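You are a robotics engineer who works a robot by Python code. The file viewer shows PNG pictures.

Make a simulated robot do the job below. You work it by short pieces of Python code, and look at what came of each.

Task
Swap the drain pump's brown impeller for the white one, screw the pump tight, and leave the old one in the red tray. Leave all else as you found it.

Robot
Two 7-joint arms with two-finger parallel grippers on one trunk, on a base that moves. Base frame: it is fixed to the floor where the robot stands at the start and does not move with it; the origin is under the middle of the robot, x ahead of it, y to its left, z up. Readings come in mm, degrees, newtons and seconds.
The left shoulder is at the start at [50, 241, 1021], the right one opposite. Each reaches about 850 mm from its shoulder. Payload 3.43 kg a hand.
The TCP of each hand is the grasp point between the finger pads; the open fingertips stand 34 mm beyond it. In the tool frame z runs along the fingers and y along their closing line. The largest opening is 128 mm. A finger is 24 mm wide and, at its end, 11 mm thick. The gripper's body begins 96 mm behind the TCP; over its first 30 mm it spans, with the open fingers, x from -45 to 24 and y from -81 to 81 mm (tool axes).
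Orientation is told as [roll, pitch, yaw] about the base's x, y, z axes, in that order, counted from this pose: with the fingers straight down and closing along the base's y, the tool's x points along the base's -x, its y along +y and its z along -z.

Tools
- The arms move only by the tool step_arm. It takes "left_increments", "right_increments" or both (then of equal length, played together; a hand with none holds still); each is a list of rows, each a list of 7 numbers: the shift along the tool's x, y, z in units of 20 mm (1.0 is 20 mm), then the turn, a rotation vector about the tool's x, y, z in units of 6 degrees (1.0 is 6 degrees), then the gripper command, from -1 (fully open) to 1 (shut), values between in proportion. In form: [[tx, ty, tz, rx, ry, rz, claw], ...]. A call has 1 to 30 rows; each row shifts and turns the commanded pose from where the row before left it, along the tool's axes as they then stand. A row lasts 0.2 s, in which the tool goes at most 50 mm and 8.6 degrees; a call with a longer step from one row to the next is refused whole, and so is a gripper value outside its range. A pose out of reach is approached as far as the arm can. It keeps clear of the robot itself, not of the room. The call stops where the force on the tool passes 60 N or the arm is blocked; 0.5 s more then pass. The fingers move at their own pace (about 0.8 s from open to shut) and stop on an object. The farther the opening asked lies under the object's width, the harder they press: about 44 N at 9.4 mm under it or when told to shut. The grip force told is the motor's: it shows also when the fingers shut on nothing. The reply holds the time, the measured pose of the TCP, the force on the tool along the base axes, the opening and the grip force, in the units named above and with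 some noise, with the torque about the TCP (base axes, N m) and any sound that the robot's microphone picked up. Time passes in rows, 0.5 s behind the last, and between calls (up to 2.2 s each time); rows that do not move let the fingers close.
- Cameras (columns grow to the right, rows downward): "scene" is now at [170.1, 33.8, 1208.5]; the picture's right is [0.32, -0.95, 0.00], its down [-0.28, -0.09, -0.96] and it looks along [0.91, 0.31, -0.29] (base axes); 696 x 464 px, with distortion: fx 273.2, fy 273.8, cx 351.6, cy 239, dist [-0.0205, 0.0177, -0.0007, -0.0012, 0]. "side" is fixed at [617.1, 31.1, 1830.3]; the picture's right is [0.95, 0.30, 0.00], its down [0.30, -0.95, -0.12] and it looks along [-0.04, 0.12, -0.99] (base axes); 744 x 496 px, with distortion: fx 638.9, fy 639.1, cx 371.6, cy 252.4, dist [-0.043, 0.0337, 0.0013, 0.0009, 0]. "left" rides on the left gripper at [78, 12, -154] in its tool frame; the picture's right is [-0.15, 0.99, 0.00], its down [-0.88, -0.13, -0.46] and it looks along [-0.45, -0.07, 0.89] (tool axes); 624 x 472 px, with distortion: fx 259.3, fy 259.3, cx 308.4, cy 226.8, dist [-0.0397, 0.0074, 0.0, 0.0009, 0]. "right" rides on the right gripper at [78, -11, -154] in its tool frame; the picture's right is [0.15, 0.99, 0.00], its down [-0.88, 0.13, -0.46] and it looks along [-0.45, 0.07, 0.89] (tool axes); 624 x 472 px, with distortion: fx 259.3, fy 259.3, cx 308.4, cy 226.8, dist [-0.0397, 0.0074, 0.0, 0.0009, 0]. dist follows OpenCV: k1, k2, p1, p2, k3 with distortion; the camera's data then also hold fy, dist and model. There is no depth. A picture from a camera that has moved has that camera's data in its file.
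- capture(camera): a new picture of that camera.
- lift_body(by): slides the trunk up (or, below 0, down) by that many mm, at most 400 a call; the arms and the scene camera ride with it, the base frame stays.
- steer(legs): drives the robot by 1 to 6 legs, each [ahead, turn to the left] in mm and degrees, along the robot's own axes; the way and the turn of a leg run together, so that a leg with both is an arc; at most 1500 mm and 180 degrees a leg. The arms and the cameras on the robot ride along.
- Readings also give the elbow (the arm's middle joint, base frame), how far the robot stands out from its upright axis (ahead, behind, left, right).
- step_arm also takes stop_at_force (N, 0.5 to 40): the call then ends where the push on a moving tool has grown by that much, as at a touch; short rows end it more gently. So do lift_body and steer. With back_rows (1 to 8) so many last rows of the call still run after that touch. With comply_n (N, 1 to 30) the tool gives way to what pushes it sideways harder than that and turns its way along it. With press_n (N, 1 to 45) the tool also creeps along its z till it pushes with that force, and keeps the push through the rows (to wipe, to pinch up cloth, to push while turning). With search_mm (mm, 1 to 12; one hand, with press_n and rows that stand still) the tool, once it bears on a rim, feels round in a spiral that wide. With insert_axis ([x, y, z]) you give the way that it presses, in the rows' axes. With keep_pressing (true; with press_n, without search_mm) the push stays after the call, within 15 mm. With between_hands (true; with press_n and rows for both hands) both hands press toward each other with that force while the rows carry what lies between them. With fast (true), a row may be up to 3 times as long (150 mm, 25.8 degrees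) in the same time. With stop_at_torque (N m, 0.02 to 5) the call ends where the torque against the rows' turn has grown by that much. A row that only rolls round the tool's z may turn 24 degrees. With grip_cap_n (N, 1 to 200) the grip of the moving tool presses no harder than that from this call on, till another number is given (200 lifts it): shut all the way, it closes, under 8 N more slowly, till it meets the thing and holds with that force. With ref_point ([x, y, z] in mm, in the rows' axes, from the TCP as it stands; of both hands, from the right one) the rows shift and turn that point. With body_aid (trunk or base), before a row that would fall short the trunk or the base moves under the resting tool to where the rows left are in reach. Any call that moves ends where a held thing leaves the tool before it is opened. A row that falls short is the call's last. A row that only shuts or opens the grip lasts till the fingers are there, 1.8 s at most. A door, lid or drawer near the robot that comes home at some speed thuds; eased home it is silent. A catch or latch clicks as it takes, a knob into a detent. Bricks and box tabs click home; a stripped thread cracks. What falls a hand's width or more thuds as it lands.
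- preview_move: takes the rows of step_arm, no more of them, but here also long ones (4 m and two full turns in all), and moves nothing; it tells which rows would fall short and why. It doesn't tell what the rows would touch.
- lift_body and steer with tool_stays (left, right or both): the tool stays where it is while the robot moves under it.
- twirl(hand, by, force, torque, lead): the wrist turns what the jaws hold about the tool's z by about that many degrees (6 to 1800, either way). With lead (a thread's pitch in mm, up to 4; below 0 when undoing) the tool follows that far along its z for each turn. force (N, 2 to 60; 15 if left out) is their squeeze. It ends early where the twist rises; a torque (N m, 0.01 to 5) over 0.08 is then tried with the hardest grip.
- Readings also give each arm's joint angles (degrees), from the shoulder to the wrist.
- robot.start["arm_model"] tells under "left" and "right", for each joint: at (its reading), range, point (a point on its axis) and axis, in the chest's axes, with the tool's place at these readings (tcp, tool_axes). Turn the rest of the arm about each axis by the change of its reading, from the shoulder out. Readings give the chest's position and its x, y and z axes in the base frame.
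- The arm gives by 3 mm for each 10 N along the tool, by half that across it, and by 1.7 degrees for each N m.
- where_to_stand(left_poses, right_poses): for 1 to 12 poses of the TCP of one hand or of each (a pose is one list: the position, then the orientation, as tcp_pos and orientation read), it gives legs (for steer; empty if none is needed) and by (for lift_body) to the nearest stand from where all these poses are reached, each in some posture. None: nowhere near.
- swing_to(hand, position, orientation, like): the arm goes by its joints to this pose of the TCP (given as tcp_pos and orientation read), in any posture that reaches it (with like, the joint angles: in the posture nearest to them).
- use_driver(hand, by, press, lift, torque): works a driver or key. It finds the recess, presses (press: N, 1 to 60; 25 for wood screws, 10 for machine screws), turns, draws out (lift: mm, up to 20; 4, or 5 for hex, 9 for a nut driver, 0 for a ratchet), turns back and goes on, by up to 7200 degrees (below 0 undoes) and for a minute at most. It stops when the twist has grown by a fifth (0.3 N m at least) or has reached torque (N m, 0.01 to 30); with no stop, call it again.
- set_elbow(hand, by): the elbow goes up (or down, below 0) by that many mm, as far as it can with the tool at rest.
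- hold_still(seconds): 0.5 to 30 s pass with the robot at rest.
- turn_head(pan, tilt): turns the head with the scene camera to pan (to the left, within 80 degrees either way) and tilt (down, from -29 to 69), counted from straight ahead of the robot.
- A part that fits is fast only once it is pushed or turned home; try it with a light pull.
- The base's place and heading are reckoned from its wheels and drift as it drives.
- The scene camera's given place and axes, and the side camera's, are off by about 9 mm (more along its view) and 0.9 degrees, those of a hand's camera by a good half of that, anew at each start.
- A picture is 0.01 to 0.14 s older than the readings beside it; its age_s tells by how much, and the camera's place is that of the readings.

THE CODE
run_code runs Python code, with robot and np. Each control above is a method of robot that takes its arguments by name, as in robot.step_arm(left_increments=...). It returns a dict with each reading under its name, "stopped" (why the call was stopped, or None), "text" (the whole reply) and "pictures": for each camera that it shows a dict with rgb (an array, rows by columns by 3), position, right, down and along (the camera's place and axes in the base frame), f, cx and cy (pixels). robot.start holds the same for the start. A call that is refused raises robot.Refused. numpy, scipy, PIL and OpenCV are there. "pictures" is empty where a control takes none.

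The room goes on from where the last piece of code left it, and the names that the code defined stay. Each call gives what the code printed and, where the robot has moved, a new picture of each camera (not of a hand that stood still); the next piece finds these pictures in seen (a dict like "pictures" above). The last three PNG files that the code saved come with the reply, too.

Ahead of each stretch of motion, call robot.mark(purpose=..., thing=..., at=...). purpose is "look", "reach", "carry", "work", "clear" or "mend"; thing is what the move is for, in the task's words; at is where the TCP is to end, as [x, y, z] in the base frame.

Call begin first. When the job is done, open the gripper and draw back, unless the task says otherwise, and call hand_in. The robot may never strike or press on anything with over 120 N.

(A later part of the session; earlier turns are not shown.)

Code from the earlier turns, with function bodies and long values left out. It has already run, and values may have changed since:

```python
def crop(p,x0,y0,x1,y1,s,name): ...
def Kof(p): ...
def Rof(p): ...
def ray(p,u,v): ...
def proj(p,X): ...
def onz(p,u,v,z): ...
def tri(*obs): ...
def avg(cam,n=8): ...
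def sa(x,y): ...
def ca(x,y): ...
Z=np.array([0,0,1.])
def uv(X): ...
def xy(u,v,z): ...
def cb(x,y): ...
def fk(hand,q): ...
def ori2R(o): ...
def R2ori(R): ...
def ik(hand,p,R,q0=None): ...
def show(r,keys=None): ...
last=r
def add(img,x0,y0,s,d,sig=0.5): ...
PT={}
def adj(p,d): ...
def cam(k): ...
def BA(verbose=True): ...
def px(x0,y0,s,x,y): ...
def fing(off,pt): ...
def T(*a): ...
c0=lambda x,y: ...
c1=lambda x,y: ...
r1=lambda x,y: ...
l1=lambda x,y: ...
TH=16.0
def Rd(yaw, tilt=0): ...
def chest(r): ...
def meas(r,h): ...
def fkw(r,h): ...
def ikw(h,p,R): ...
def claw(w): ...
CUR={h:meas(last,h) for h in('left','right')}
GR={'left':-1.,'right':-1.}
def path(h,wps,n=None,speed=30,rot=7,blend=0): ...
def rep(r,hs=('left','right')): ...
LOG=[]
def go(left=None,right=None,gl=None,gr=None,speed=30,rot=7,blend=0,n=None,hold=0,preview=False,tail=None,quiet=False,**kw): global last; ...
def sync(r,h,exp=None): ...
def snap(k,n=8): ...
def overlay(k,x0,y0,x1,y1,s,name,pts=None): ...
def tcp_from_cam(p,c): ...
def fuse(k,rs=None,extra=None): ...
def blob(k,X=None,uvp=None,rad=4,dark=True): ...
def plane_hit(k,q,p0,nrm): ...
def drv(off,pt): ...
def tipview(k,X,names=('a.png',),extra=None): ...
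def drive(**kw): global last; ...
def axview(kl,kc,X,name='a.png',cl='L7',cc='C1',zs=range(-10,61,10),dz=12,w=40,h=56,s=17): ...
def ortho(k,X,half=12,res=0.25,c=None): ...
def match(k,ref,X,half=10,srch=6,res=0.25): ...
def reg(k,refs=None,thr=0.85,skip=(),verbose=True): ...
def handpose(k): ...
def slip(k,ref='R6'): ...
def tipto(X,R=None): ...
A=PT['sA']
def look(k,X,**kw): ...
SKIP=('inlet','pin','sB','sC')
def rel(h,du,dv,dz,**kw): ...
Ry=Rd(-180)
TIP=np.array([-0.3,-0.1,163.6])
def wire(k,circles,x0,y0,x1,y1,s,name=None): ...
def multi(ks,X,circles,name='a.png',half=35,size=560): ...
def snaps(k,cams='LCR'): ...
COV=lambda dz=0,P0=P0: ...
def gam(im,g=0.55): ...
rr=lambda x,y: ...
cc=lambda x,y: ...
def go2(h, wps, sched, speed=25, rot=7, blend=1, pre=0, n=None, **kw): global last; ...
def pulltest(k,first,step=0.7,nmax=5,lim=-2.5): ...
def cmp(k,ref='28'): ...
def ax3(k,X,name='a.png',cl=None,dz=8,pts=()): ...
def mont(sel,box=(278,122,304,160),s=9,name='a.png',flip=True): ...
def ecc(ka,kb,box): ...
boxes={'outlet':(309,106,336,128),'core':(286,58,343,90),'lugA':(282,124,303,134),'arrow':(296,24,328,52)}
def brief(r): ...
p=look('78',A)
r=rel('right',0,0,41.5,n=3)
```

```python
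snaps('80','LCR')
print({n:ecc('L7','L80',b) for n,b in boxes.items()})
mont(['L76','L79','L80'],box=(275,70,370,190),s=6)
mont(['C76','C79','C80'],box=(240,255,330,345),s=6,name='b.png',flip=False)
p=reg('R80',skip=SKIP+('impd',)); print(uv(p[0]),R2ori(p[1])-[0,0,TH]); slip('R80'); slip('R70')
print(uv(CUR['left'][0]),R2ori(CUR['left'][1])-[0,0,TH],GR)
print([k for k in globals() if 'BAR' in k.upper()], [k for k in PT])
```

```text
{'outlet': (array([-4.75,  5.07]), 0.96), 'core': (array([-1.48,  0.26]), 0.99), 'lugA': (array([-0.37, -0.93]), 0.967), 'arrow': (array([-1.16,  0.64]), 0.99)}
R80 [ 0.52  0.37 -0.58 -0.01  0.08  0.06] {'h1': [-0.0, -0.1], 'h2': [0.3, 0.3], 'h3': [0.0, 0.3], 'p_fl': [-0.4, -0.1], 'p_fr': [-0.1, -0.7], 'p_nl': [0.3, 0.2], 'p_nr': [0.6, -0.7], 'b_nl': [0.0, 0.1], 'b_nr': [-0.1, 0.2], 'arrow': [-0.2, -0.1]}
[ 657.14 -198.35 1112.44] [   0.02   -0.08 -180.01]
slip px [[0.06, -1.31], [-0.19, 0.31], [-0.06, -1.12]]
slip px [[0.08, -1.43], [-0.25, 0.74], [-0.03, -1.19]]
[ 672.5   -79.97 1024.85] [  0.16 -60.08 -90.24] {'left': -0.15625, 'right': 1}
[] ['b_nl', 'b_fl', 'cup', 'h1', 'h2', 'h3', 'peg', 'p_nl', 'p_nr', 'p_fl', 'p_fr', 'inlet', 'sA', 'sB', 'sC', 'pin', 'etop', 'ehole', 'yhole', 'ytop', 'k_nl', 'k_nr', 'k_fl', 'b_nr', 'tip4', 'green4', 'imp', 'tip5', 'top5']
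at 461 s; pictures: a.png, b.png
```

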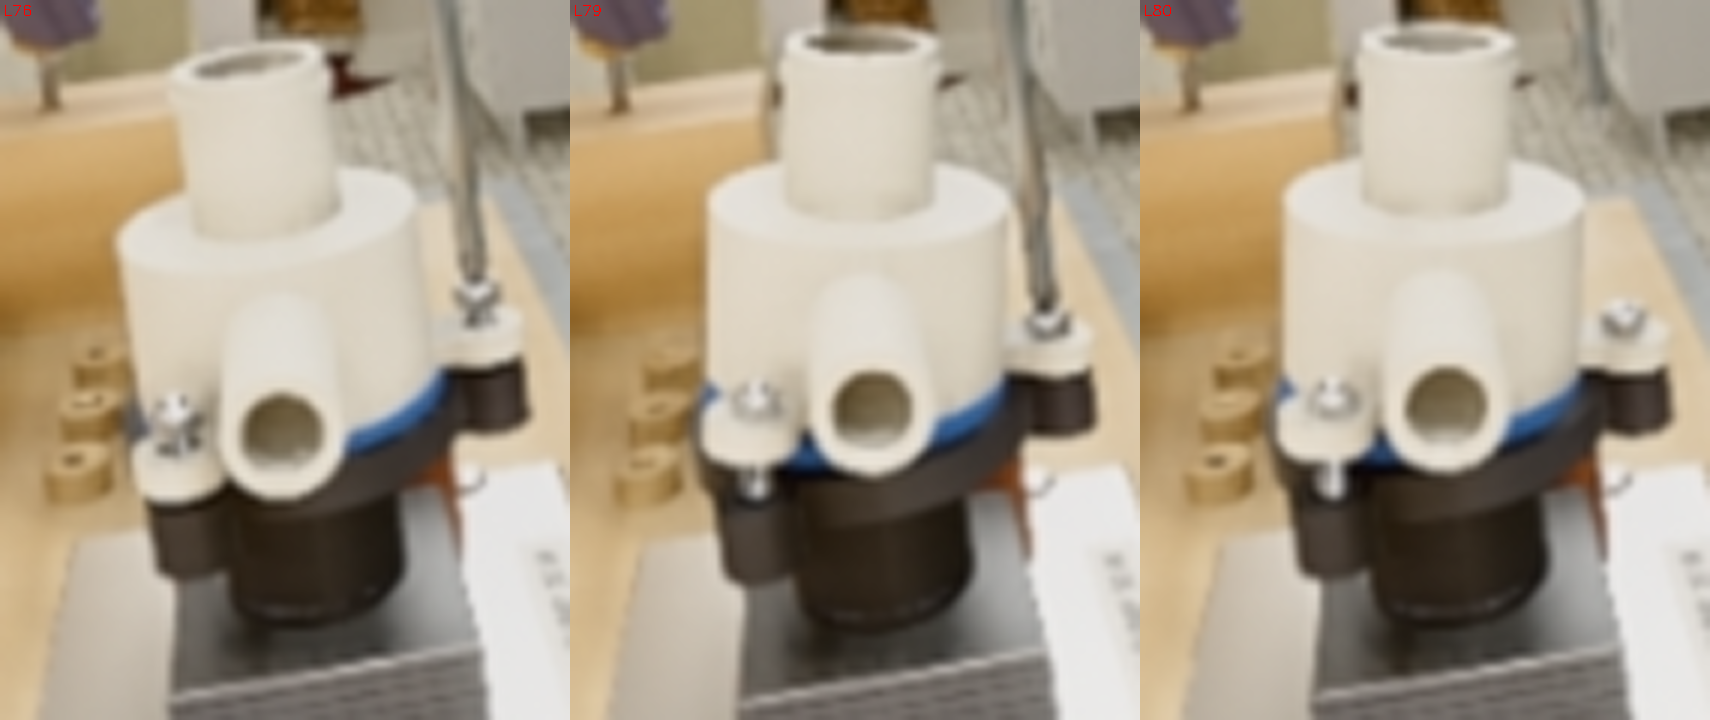

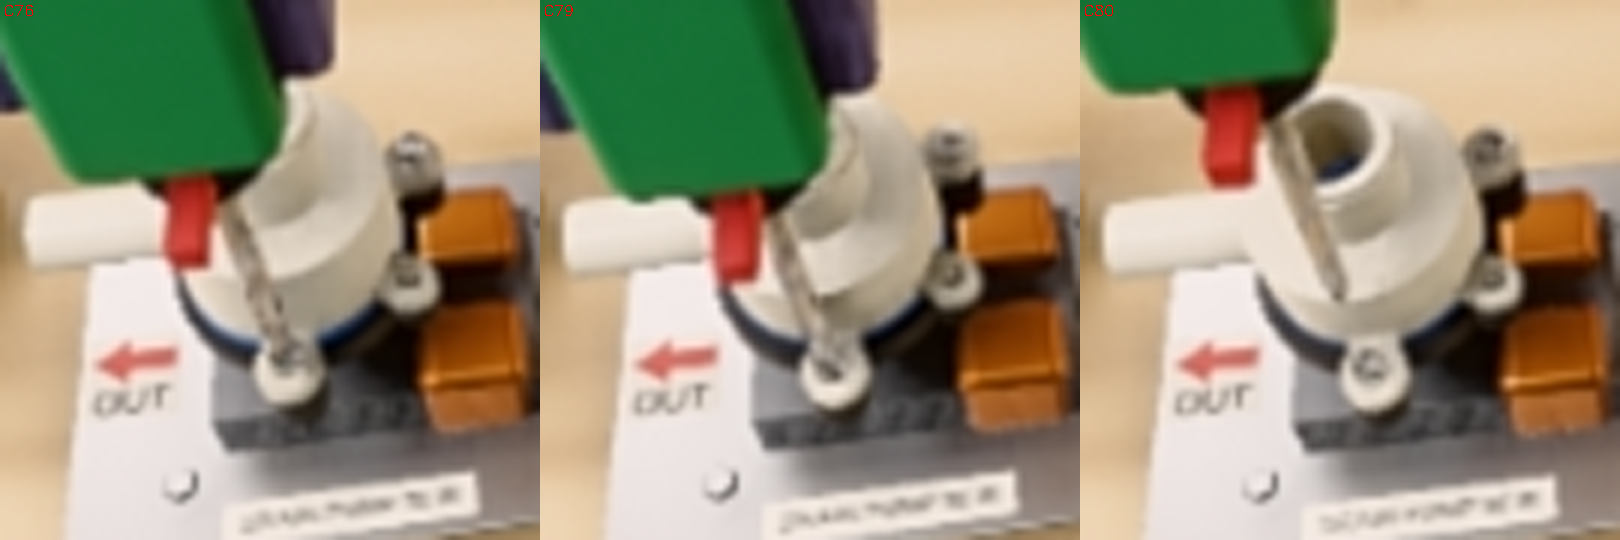

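```python
CUR['right']=(p[0].copy(),Ry)
RO=CUR['left'][1].copy(); OB=CUR['left'][0].copy()
ru,rv,rz=uv(p[0])
e0=xy(ru-3.5,rv+12,rz-54); e1=xy(ru-20.6+37.2,rv+12,rz-54)
robot.mark(purpose='mend',thing="electric driver's direction bar",at=e1.tolist())
r=go(left=[(xy(ru-3.5,rv+65,rz-56),RO),(e0,RO)],speed=24,blend=10)
snaps('81','LC')
r=go(left=[(e1,RO)],speed=4,stop_at_force=12)
snaps('82','LC')
mont(['L81','L82'],box=(220,130,420,300),s=4)
mont(['C81','C82'],box=(190,200,320,320),s=5,name='b.png',flip=False)
```

```text
t 462.9 stopped: None chest [ 298.4  -246.21 1171.3 ]
  left [ 654.79 -184.45 1059.4 ] fk [ 655.17 -184.42 1058.88] cur [ 653.99 -185.78 1058.73] [  0.4 -60.1 -90.5] F [ 0.3 -0.4 -0.9] T [-0.01 -0.01  0.  ] w 74.4 0.1 [ 72.  66. -68. 127. 123. -48. -43.]
   left joints allow a turn about the tool's z of : [140.0, -250.0]
t 464.5 stopped: None chest [ 298.4  -246.21 1171.  ]
  left [ 673.79 -185.84 1058.5 ] fk [ 674.64 -184.8  1057.85] cur [ 673.76 -186.2  1058.46] [  0.3 -60.2 -90.6] F [-1.98  0.7  -0.9 ] T [-0.04 -0.07  0.01] w 75.0 1.4 [ 74.  64. -70. 123. 125. -49. -45.]
   left joints allow a turn about the tool's z of : [130.0, -250.0]
   heard : click
at 465 s; pictures: scene, left, side, a.png, b.png
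```

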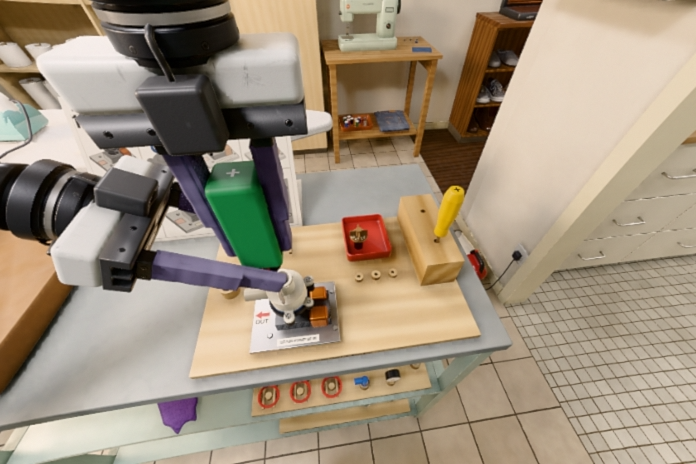

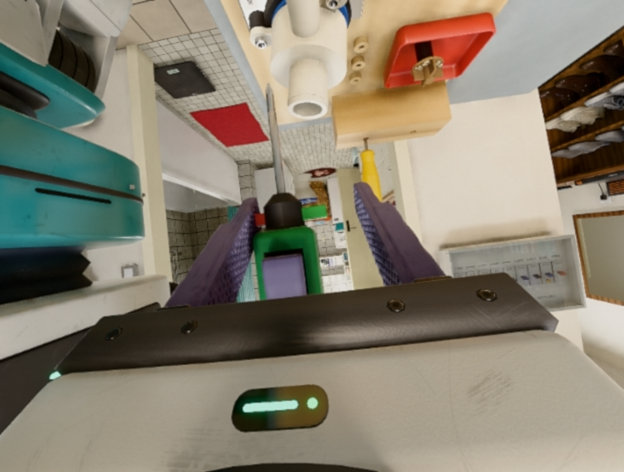

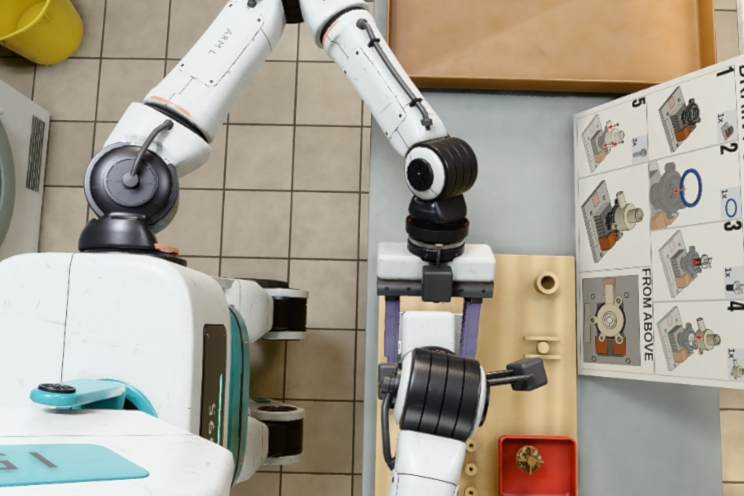

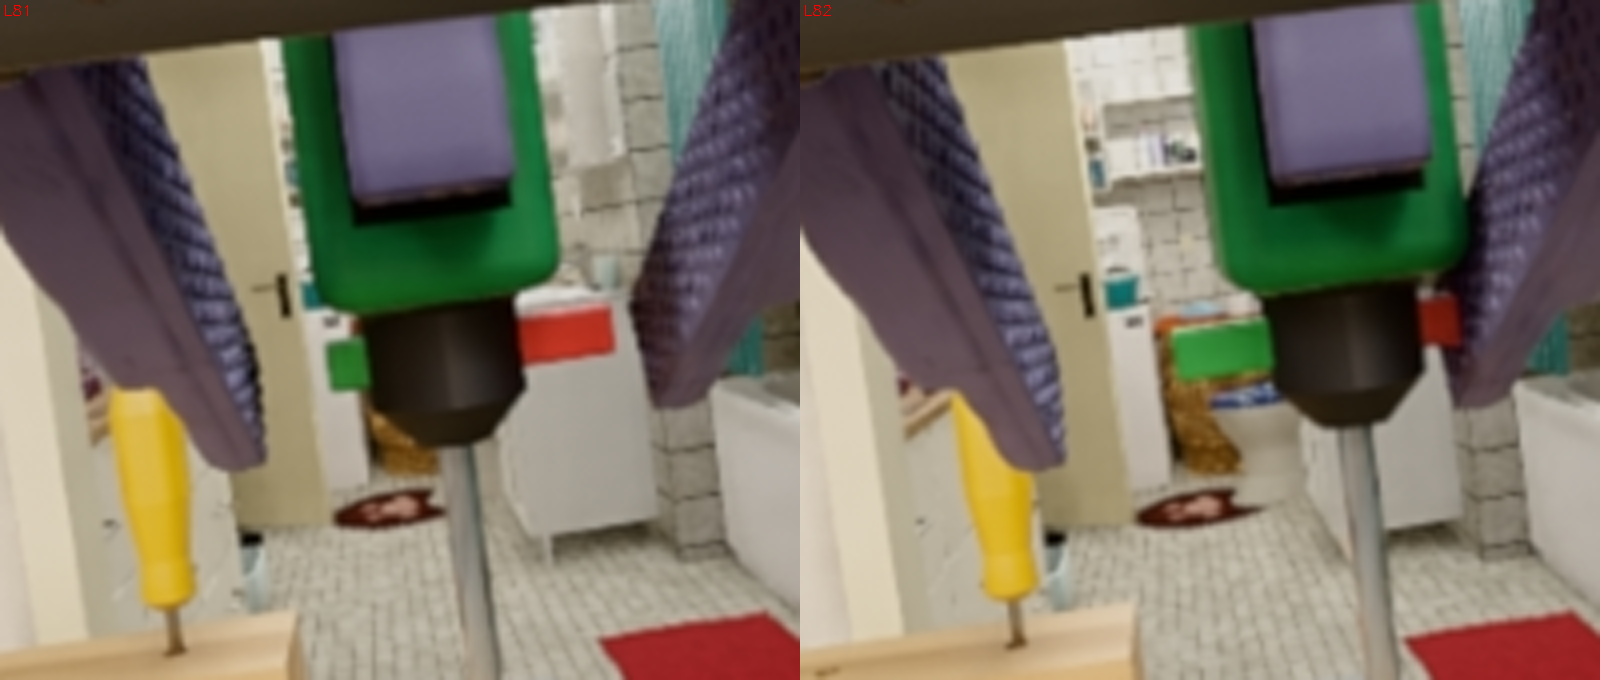

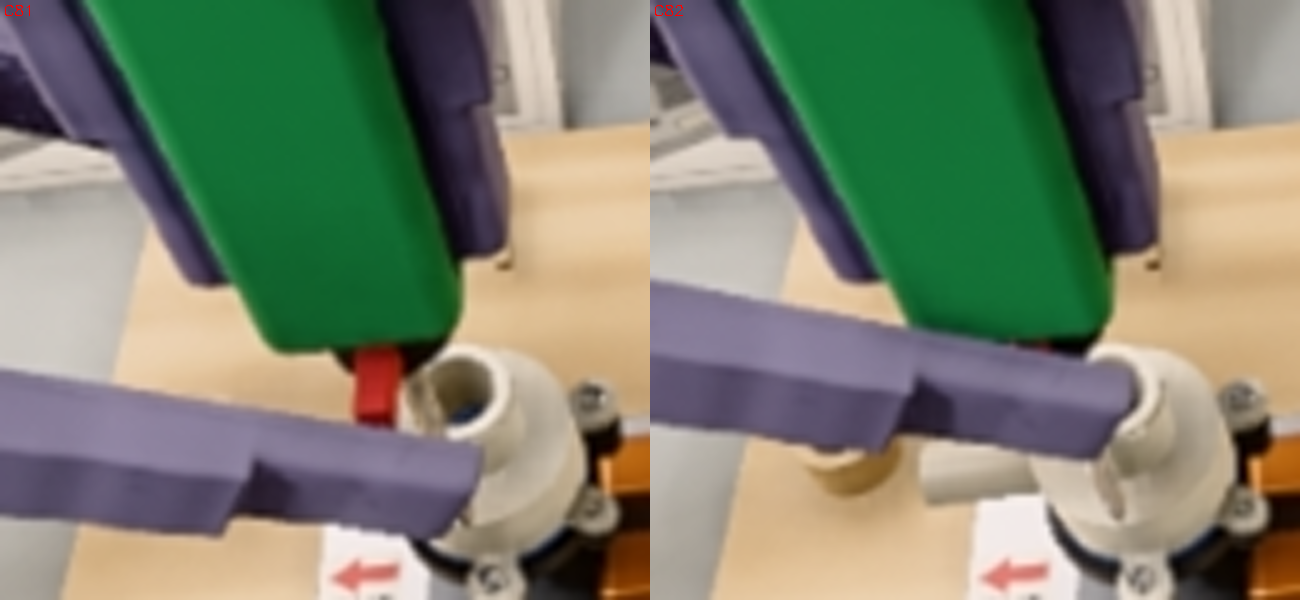

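```python
robot.mark(purpose='mend',thing="draw the left hand off the driver's bar",at=OB.tolist())
r=go(left=[(xy(ru+10,rv+25,rz-54),RO),(xy(ru+10,rv+65,rz-56),RO),(OB,RO)],speed=24,blend=8)
tgt=tipto(A+xy(-0.3,0,3.0),Ry)
robot.mark(purpose='mend',thing='near pump screw, to back it off',at=tgt[0].tolist())
r=go(right=[tgt],speed=12)
p=look('83',A)
ax3('83',A,name='b.png',pts=[p[0]+p[1]@TIP])
mont(['L7','L76','L77','L79','L80','L83'],s=11)
```

```text
t 466.2 stopped: None chest [ 298.4  -246.21 1171.  ]
  left [ 673.4   -80.75 1024.6 ] fk [ 673.92  -79.99 1024.03] cur [ 672.77  -80.2  1024.77] [  0.5 -60.3 -90.7] F [-0.01  0.32  0.4 ] T [ 0.02 -0.03 -0.01] w 74.5 0.0 [ 62.  79. -65. 117. 138. -58. -69.]
   left joints allow a turn about the tool's z of : [100.0, -240.0]
t 467.4 stopped: None chest [ 298.4  -246.21 1171.  ]
  right [ 656.12 -199.25 1081.8 ] fk [ 657.29 -198.19 1081.52] cur [ 656.45 -199.13 1082.48] [  -0.1   -0.2 -179.9] F [ 0.04 -0.22 -3.3 ] T [-0.02 -0.    0.01] w 41.7 44.6 [ 128.    3. -103.   93.  -52.   80.   81.]
   right joints allow a turn about the tool's z of : [120.0, -260.0]
R83 [ 0.66  0.1  -0.91  0.03  0.06  0.11] {'h1': [0.2, 0.1], 'h2': [0.3, 0.2], 'h3': [-0.1, 0.2], 'p_fl': [-0.6, -0.1], 'p_fr': [-0.2, -1.1], 'p_nl': [0.6, 0.3], 'p_nr': [0.4, -0.6], 'b_nl': [0.0, 0.0], 'b_nr': [-0.1, 0.3], 'arrow': [-0.1, -0.1]}
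tcp [ 657.2  -199.82 1082.61] [   0.01   -0.   -180.01] tip-X [ 0.32 -0.78  2.84]
L83 origin 271 120 scale 17 width 680
C83 origin 266 282 scale 17 width 680
L83 origin 275 122 scale 15 width 450; C83 origin 271 290 scale 15 width 450; R83 origin 287 145 scale 15 width 450;
at 467 s; pictures: scene, right, left, side, b.png, a.png
```

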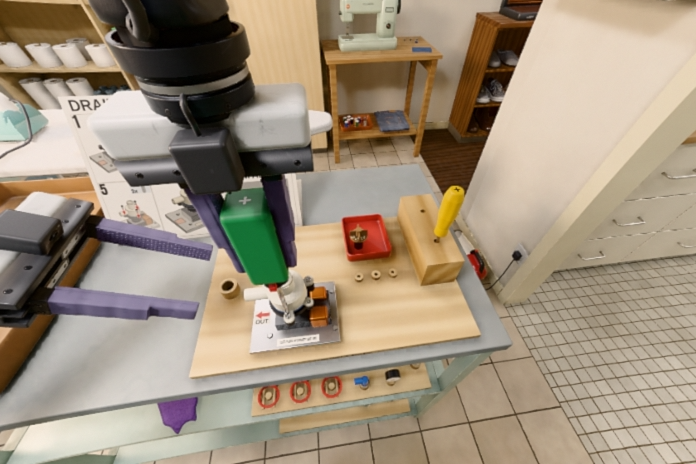

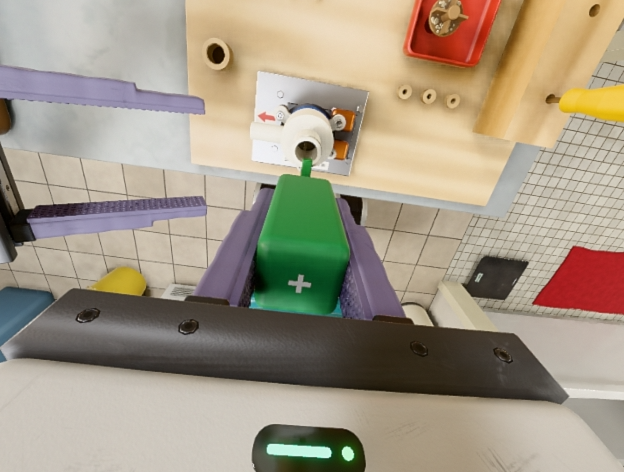

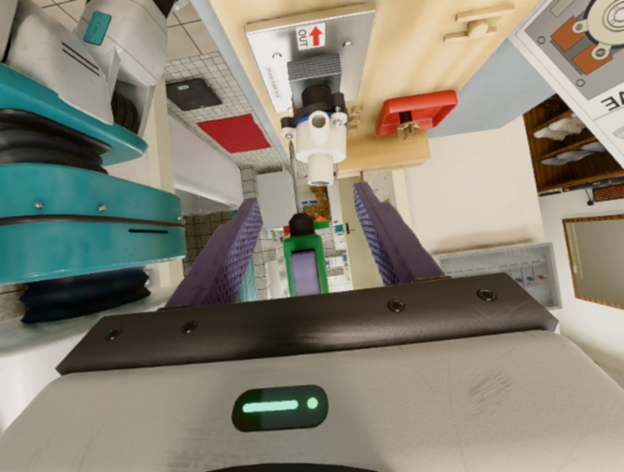

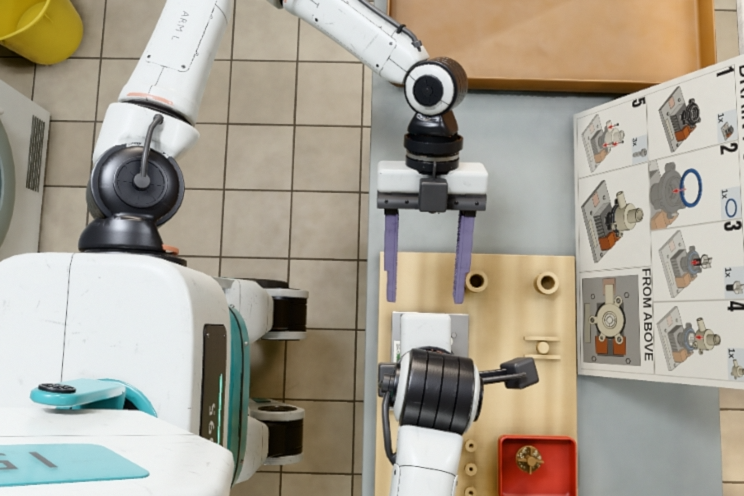

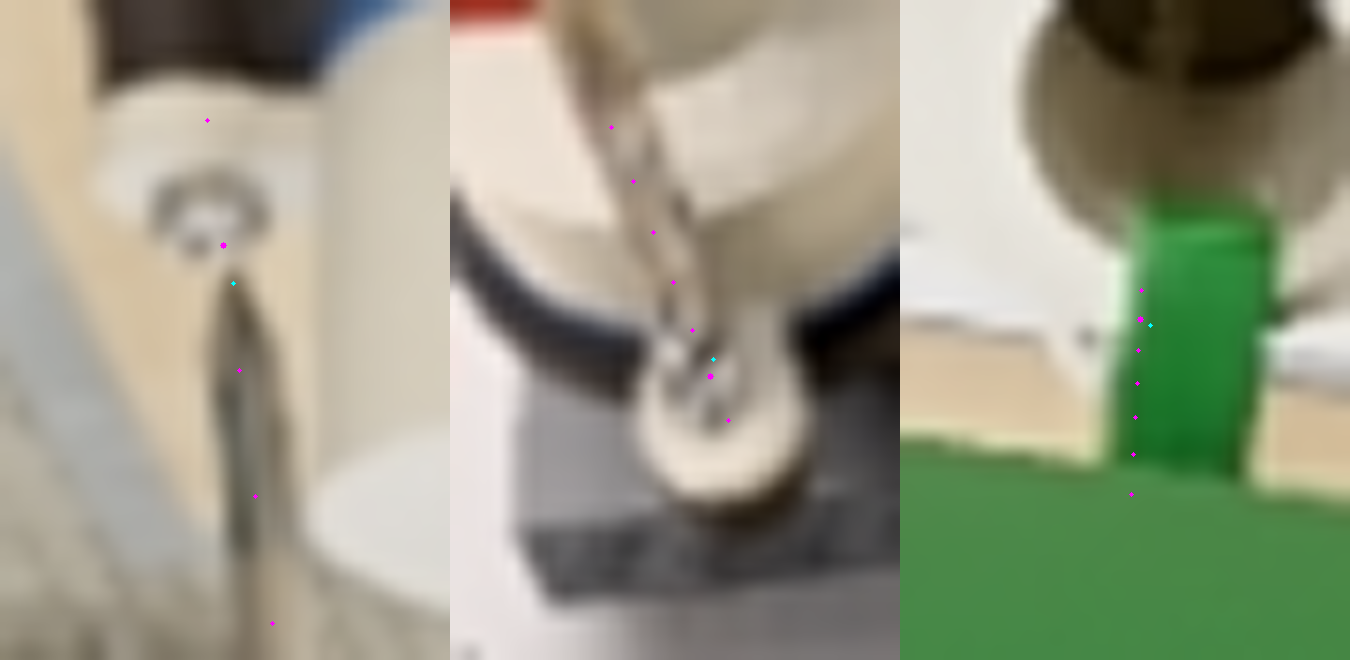

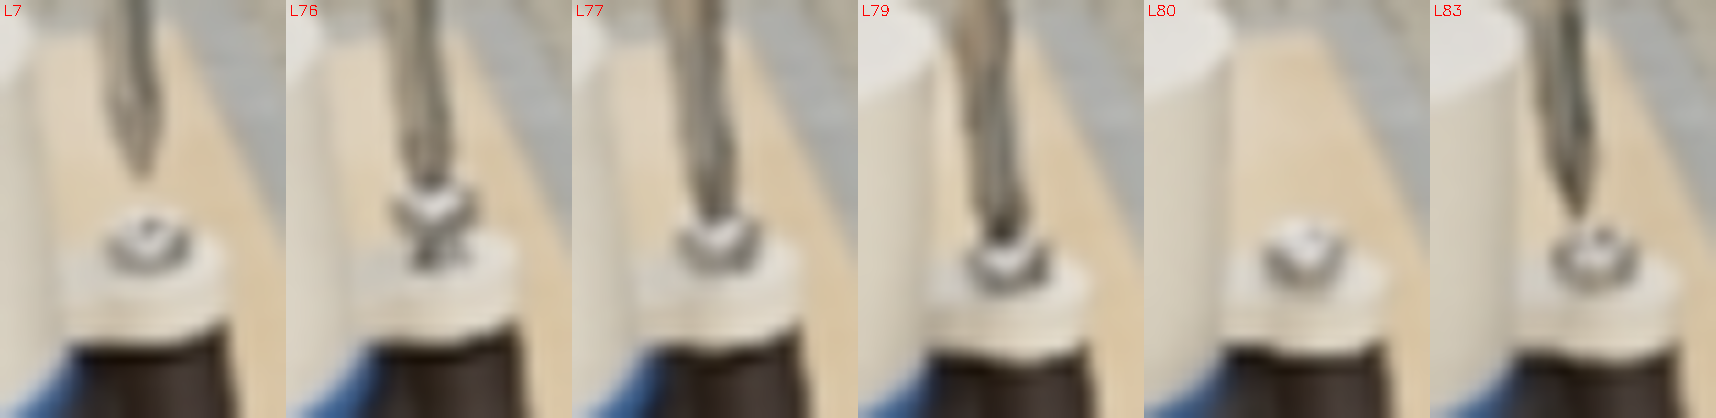

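```python
CUR['right']=(p[0].copy(),Ry); c=CUR['right'][0]
robot.mark(purpose='mend',thing='near pump screw, to back it off',at=(c+xy(-0.8,0.4,-5)).tolist())
r=go(right=[(c+xy(-0.7,0.4,-0.8),None),(c+xy(-0.7,0.4,-7.5),None)],speed=1.4,hold=3,stop_at_force=3.5)
p=look('84',A)
ax3('84',A,name='b.png',pts=[p[0]+p[1]@TIP])
mont(['L7','L76','L77','L79','L83','L84'],s=11)
```

```text
t 469.1 stopped: stopped in row 6 (right hand): the force on the tool changed by as much as was asked; the commanded pose now lies on the row's line, as far along as the tool got chest [ 298.4  -246.21 1171.  ]
  right [ 656.21 -197.92 1078.  ] fk [ 656.27 -196.82 1077.38] cur [ 656.21 -197.92 1078.  ] [  -0.1    0.1 -179.9] F [ 1.04  0.   -3.2 ] T [ 0.05 -0.14 -0.04] w 41.7 43.1 [ 128.    3. -103.   93.  -53.   79.   82.]
   right joints allow a turn about the tool's z of : [120.0, -260.0]
   stopped in row 6 (right hand) : the force on the tool changed by as much as was asked; the commanded pose now lies on the row's line, as far along as the tool got
R84 [ 0.54  0.72 -0.24 -0.05  0.04  0.06] {'h1': [0.1, 0.3], 'h2': [0.1, 0.2], 'h3': [0.0, 0.2], 'p_fl': [-0.6, 0.0], 'p_fr': [-0.1, -0.8], 'p_nl': [0.7, 0.4], 'p_nr': [0.3, -0.9], 'b_nl': [-0.1, -0.0], 'b_nr': [-0.0, 0.1], 'arrow': [-0.1, -0.1]}
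tcp [ 655.85 -198.54 1078.42] [  -0.02    0.11 -179.94] tip-X [-0.72  0.59 -1.35]
L84 origin 271 120 scale 17 width 680
C84 origin 266 282 scale 17 width 680
L84 origin 275 122 scale 15 width 450; C84 origin 271 290 scale 15 width 450; R84 origin 288 145 scale 15 width 450;
at 469 s; pictures: scene, right, side, b.png, a.png
```

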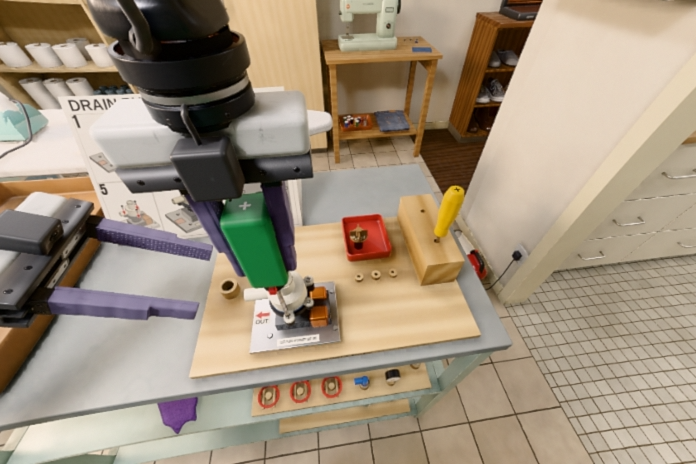

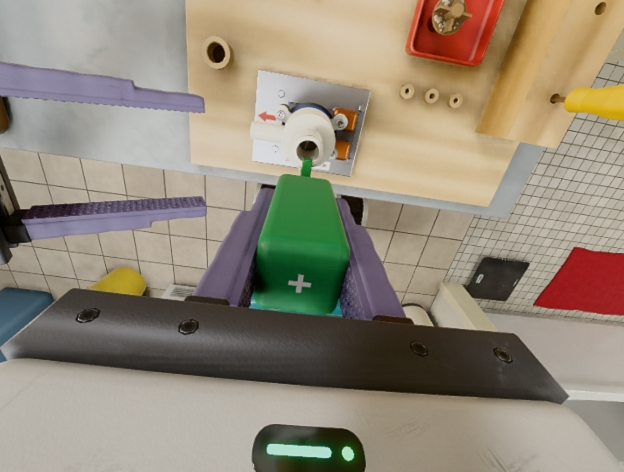

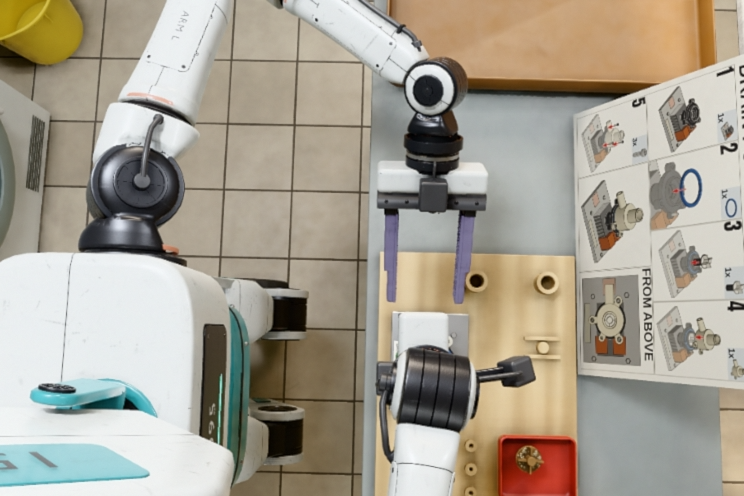

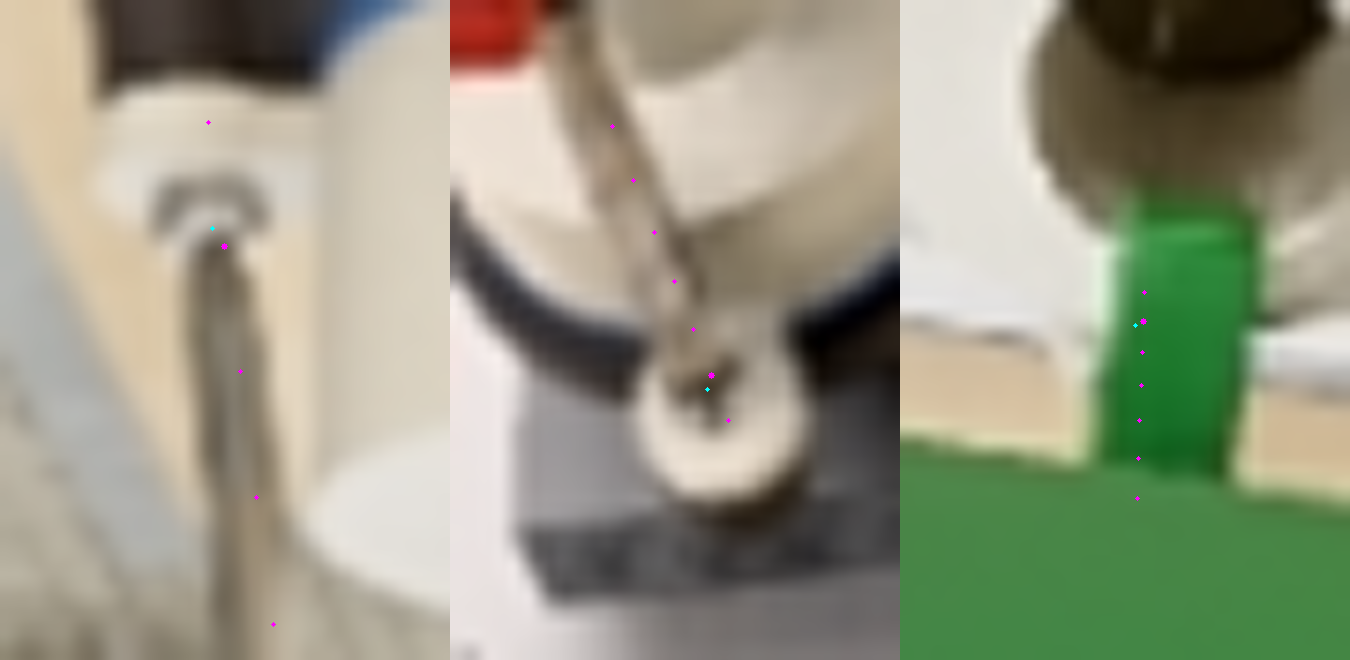

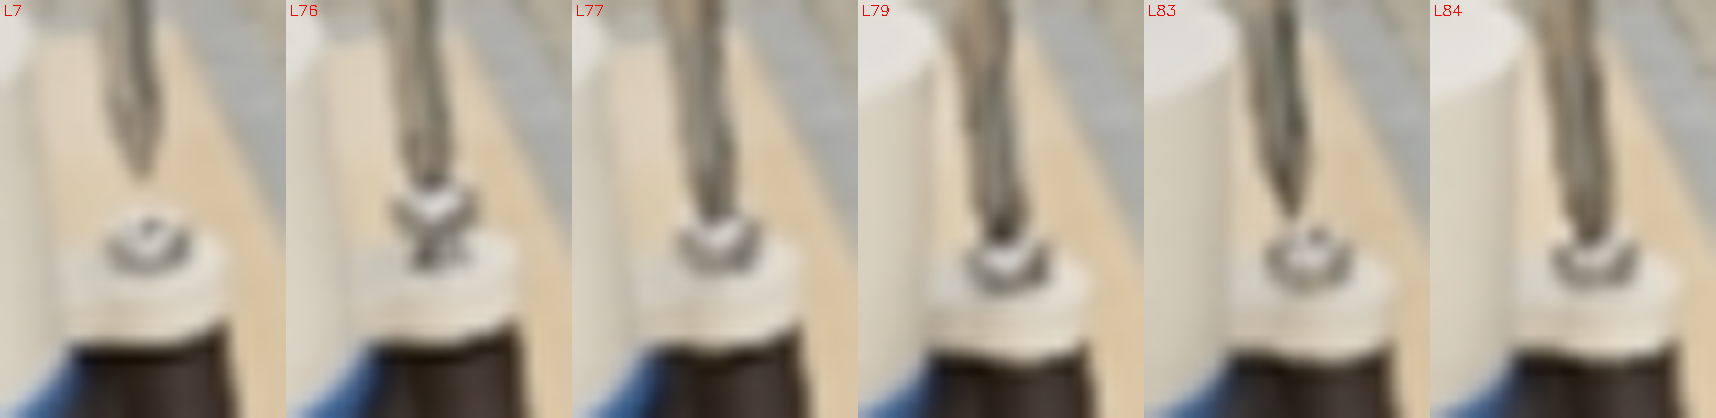

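```python
def burst(down,hold,up,du=0,dv=0,follow=0):
    global last
    R=CUR['right'][1]
    st=[xy(du/2,dv/2,-down/2)]*2+[xy(0,0,-follow)]*hold+[xy(0,0,up)]
    rows=[[float(a) for a in R.T@s/20]+[0,0,0,1] for s in st]
    r=robot.step_arm(right_increments=rows); last=r; LOG.append(r); sync(r,'right'); rep(r,['right']); return r
CUR['right']=(p[0].copy(),Ry)
robot.mark(purpose='mend',thing='near pump screw, back it off so the cover lies level',at=(p[0]+3*Z).tolist())
r=burst(5.5,6,8.5,0.3,-0.5)
p=look('85',A)
print({n:ecc('L7','L85',b) for n,b in boxes.items()})
mont(['L7','L76','L77','L79','L84','L85'],s=11)
mont(['L76','L84','L85'],box=(275,70,370,190),s=6,name='b.png')
mont(['C76','C84','C85'],box=(240,255,330,345),s=6,name='c.png',flip=False)
```

```text
t 471.3 stopped: None chest [ 298.15 -246.34 1170.9 ]
  right [ 652.69 -198.85 1081.5 ] fk [ 654.05 -198.52 1081.32] cur [ 652.69 -198.85 1081.5 ] [  -0.1    0.  -179.9] F [ 0.3 -0.4 -3.6] T [ 0.02 -0.01  0.  ] w 41.7 43.9 [ 128.    4. -103.   93.  -52.   80.   82.]
   right joints allow a turn about the tool's z of : [120.0, -260.0]
R85 [0.69 0.02 0.01 0.   0.09 0.11] {'h1': [0.1, 0.3], 'h2': [0.1, 0.0], 'h3': [-0.1, 0.1], 'p_fl': [-0.6, 0.1], 'p_fr': [-0.1, -1.2], 'p_nl': [0.5, 0.2], 'p_nr': [0.3, -0.5], 'b_nl': [0.1, -0.0], 'b_nr': [-0.1, 0.3], 'arrow': [-0.1, -0.2]}
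tcp [ 653.92 -200.   1081.25] [   0.06    0.04 -179.98] tip-X [-2.85 -1.11  1.47]
L85 origin 271 120 scale 17 width 680
C85 origin 266 282 scale 17 width 680
{'outlet': (array([-5.32,  2.45]), 0.954), 'core': (array([-1.7 , -0.67]), 0.993), 'lugA': (array([-0.68, -1.71]), 0.961), 'arrow': (array([-1.42, -0.68]), 0.987)}
at 471 s; pictures: scene, right, side, a.png, b.png, c.png
```

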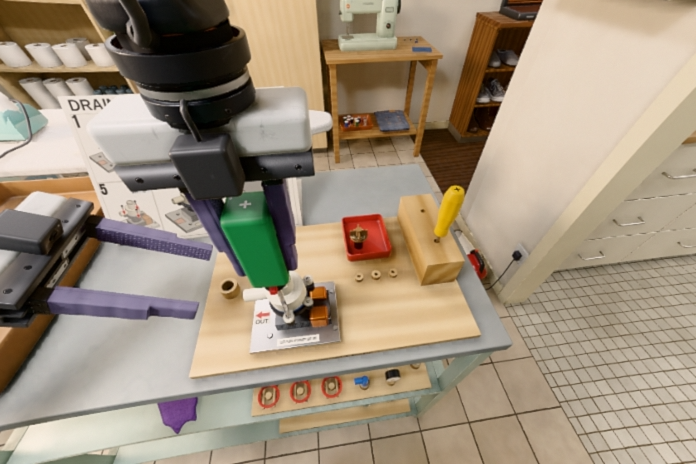

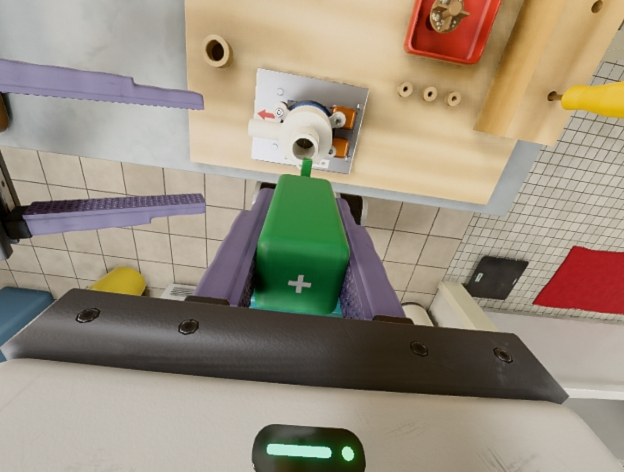

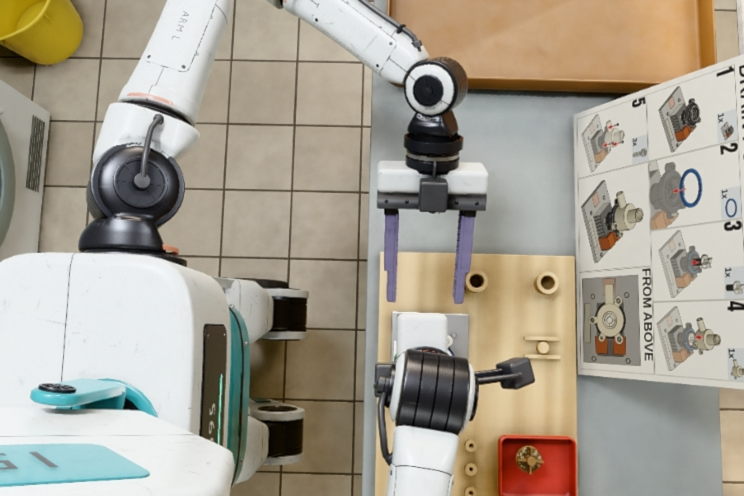

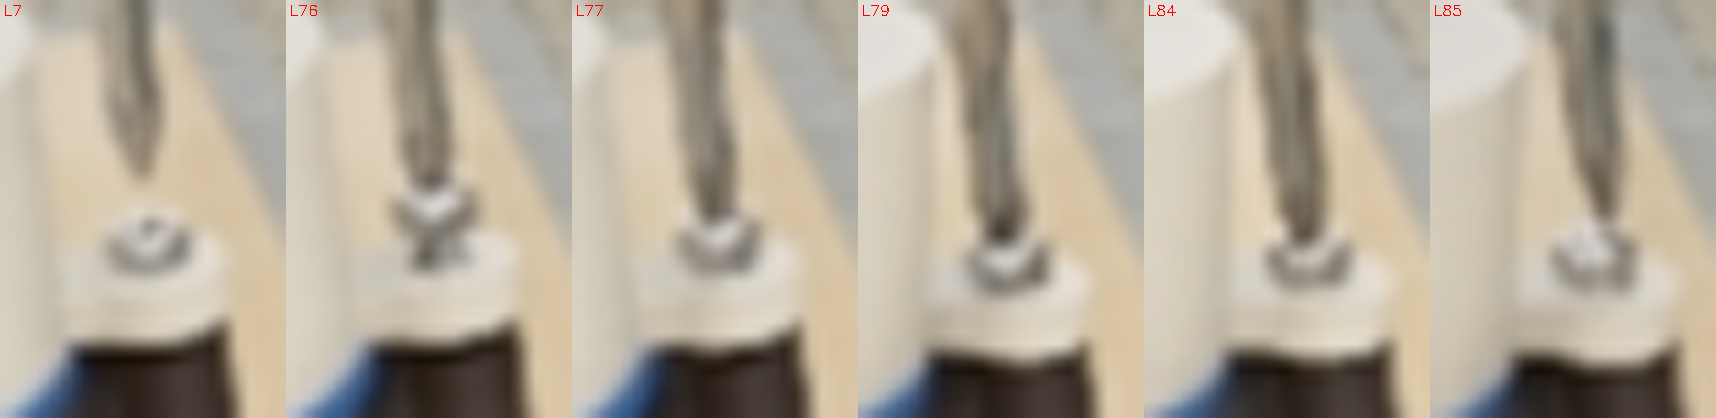

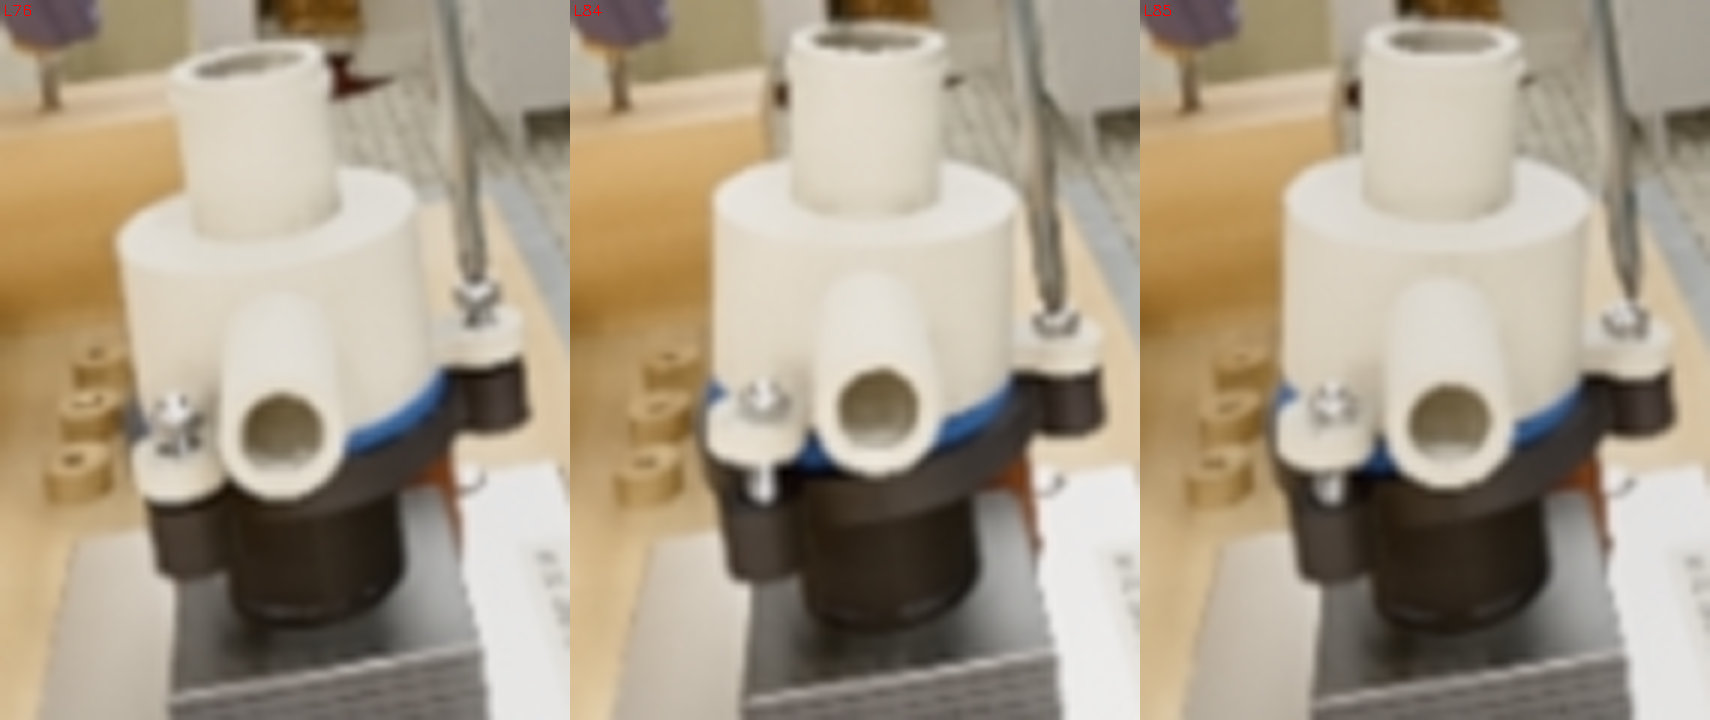

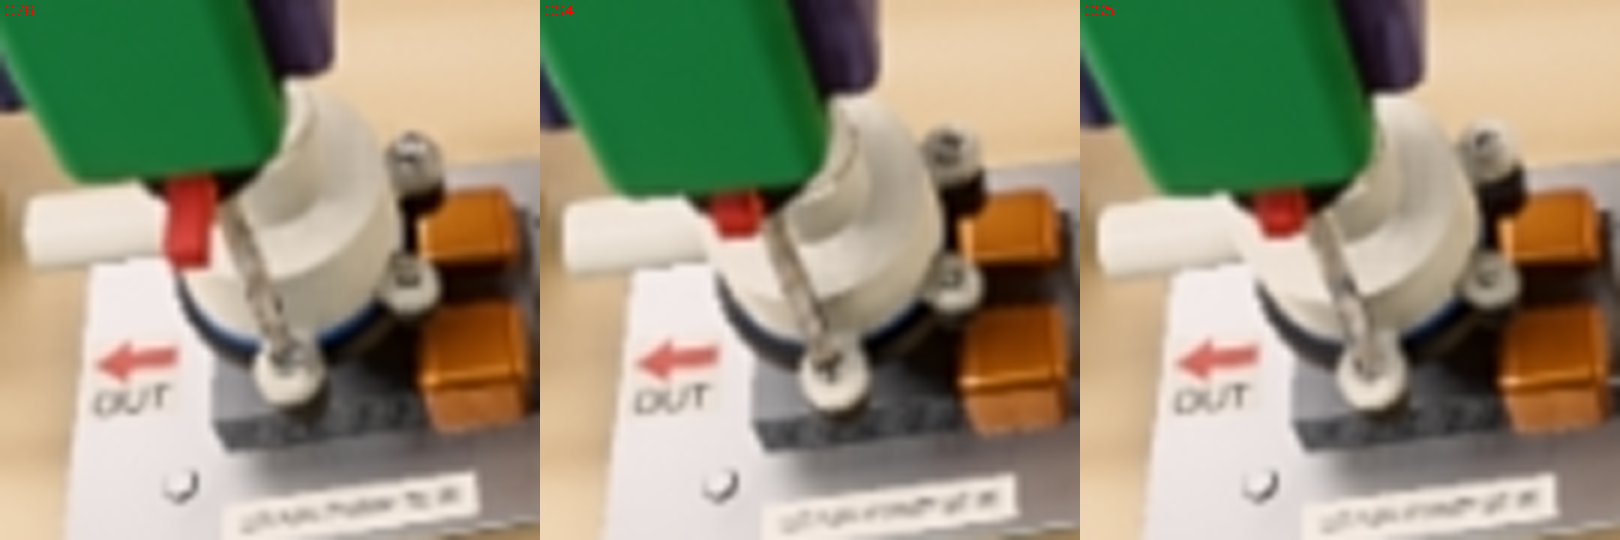

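```python
CUR['right']=(p[0].copy(),Ry); c=CUR['right'][0]
robot.mark(purpose='mend',thing='near pump screw, to back it off',at=(c+xy(2,1,-3)).tolist())
r=go(right=[(c+xy(1.5,0.8,0.6),None),(c+xy(1.5,0.8,-5.5),None)],speed=1.2,hold=3,stop_at_force=3.5)
p=look('86',A)
ax3('86',A,name='b.png',pts=[p[0]+p[1]@TIP])
mont(['L7','L77','L79','L84','L85','L86'],s=11)
```

```text
t 473.6 stopped: stopped in row 9 (right hand): the force on the tool changed by as much as was asked; the commanded pose now lies on the row's line, as far along as the tool got chest [ 298.4  -246.21 1171.  ]
  right [ 656.69 -199.11 1077.3 ] fk [ 656.55 -196.78 1077.38] cur [ 656.69 -199.11 1077.3 ] [  -0.2   -0.2 -179.9] F [ 0.24  0.45 -2.7 ] T [-0.03  0.06 -0.01] w 41.7 43.5 [ 127.    3. -103.   93.  -53.   80.   82.]
   right joints allow a turn about the tool's z of : [120.0, -260.0]
   stopped in row 9 (right hand) : the force on the tool changed by as much as was asked; the commanded pose now lies on the row's line, as far along as the tool got
R86 [ 0.43  0.46 -0.71 -0.02  0.06  0.1 ] {'h1': [0.1, 0.2], 'h2': [0.1, 0.3], 'h3': [-0.0, 0.2], 'p_fl': [-0.6, -0.0], 'p_fr': [-0.1, -1.0], 'p_nl': [0.4, 0.2], 'p_nr': [0.3, -0.9], 'b_nl': [-0.0, 0.0], 'b_nr': [0.0, 0.1], 'arrow': [-0.2, -0.1]}
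tcp [ 656.42 -198.71 1077.97] [  -0.03   -0.1  -179.98] tip-X [-0.76  0.47 -1.81]
L86 origin 271 120 scale 17 width 680
C86 origin 266 282 scale 17 width 680
L86 origin 275 122 scale 15 width 450; C86 origin 271 290 scale 15 width 450; R86 origin 288 145 scale 15 width 450;
at 474 s; pictures: scene, right, side, b.png, a.png
```

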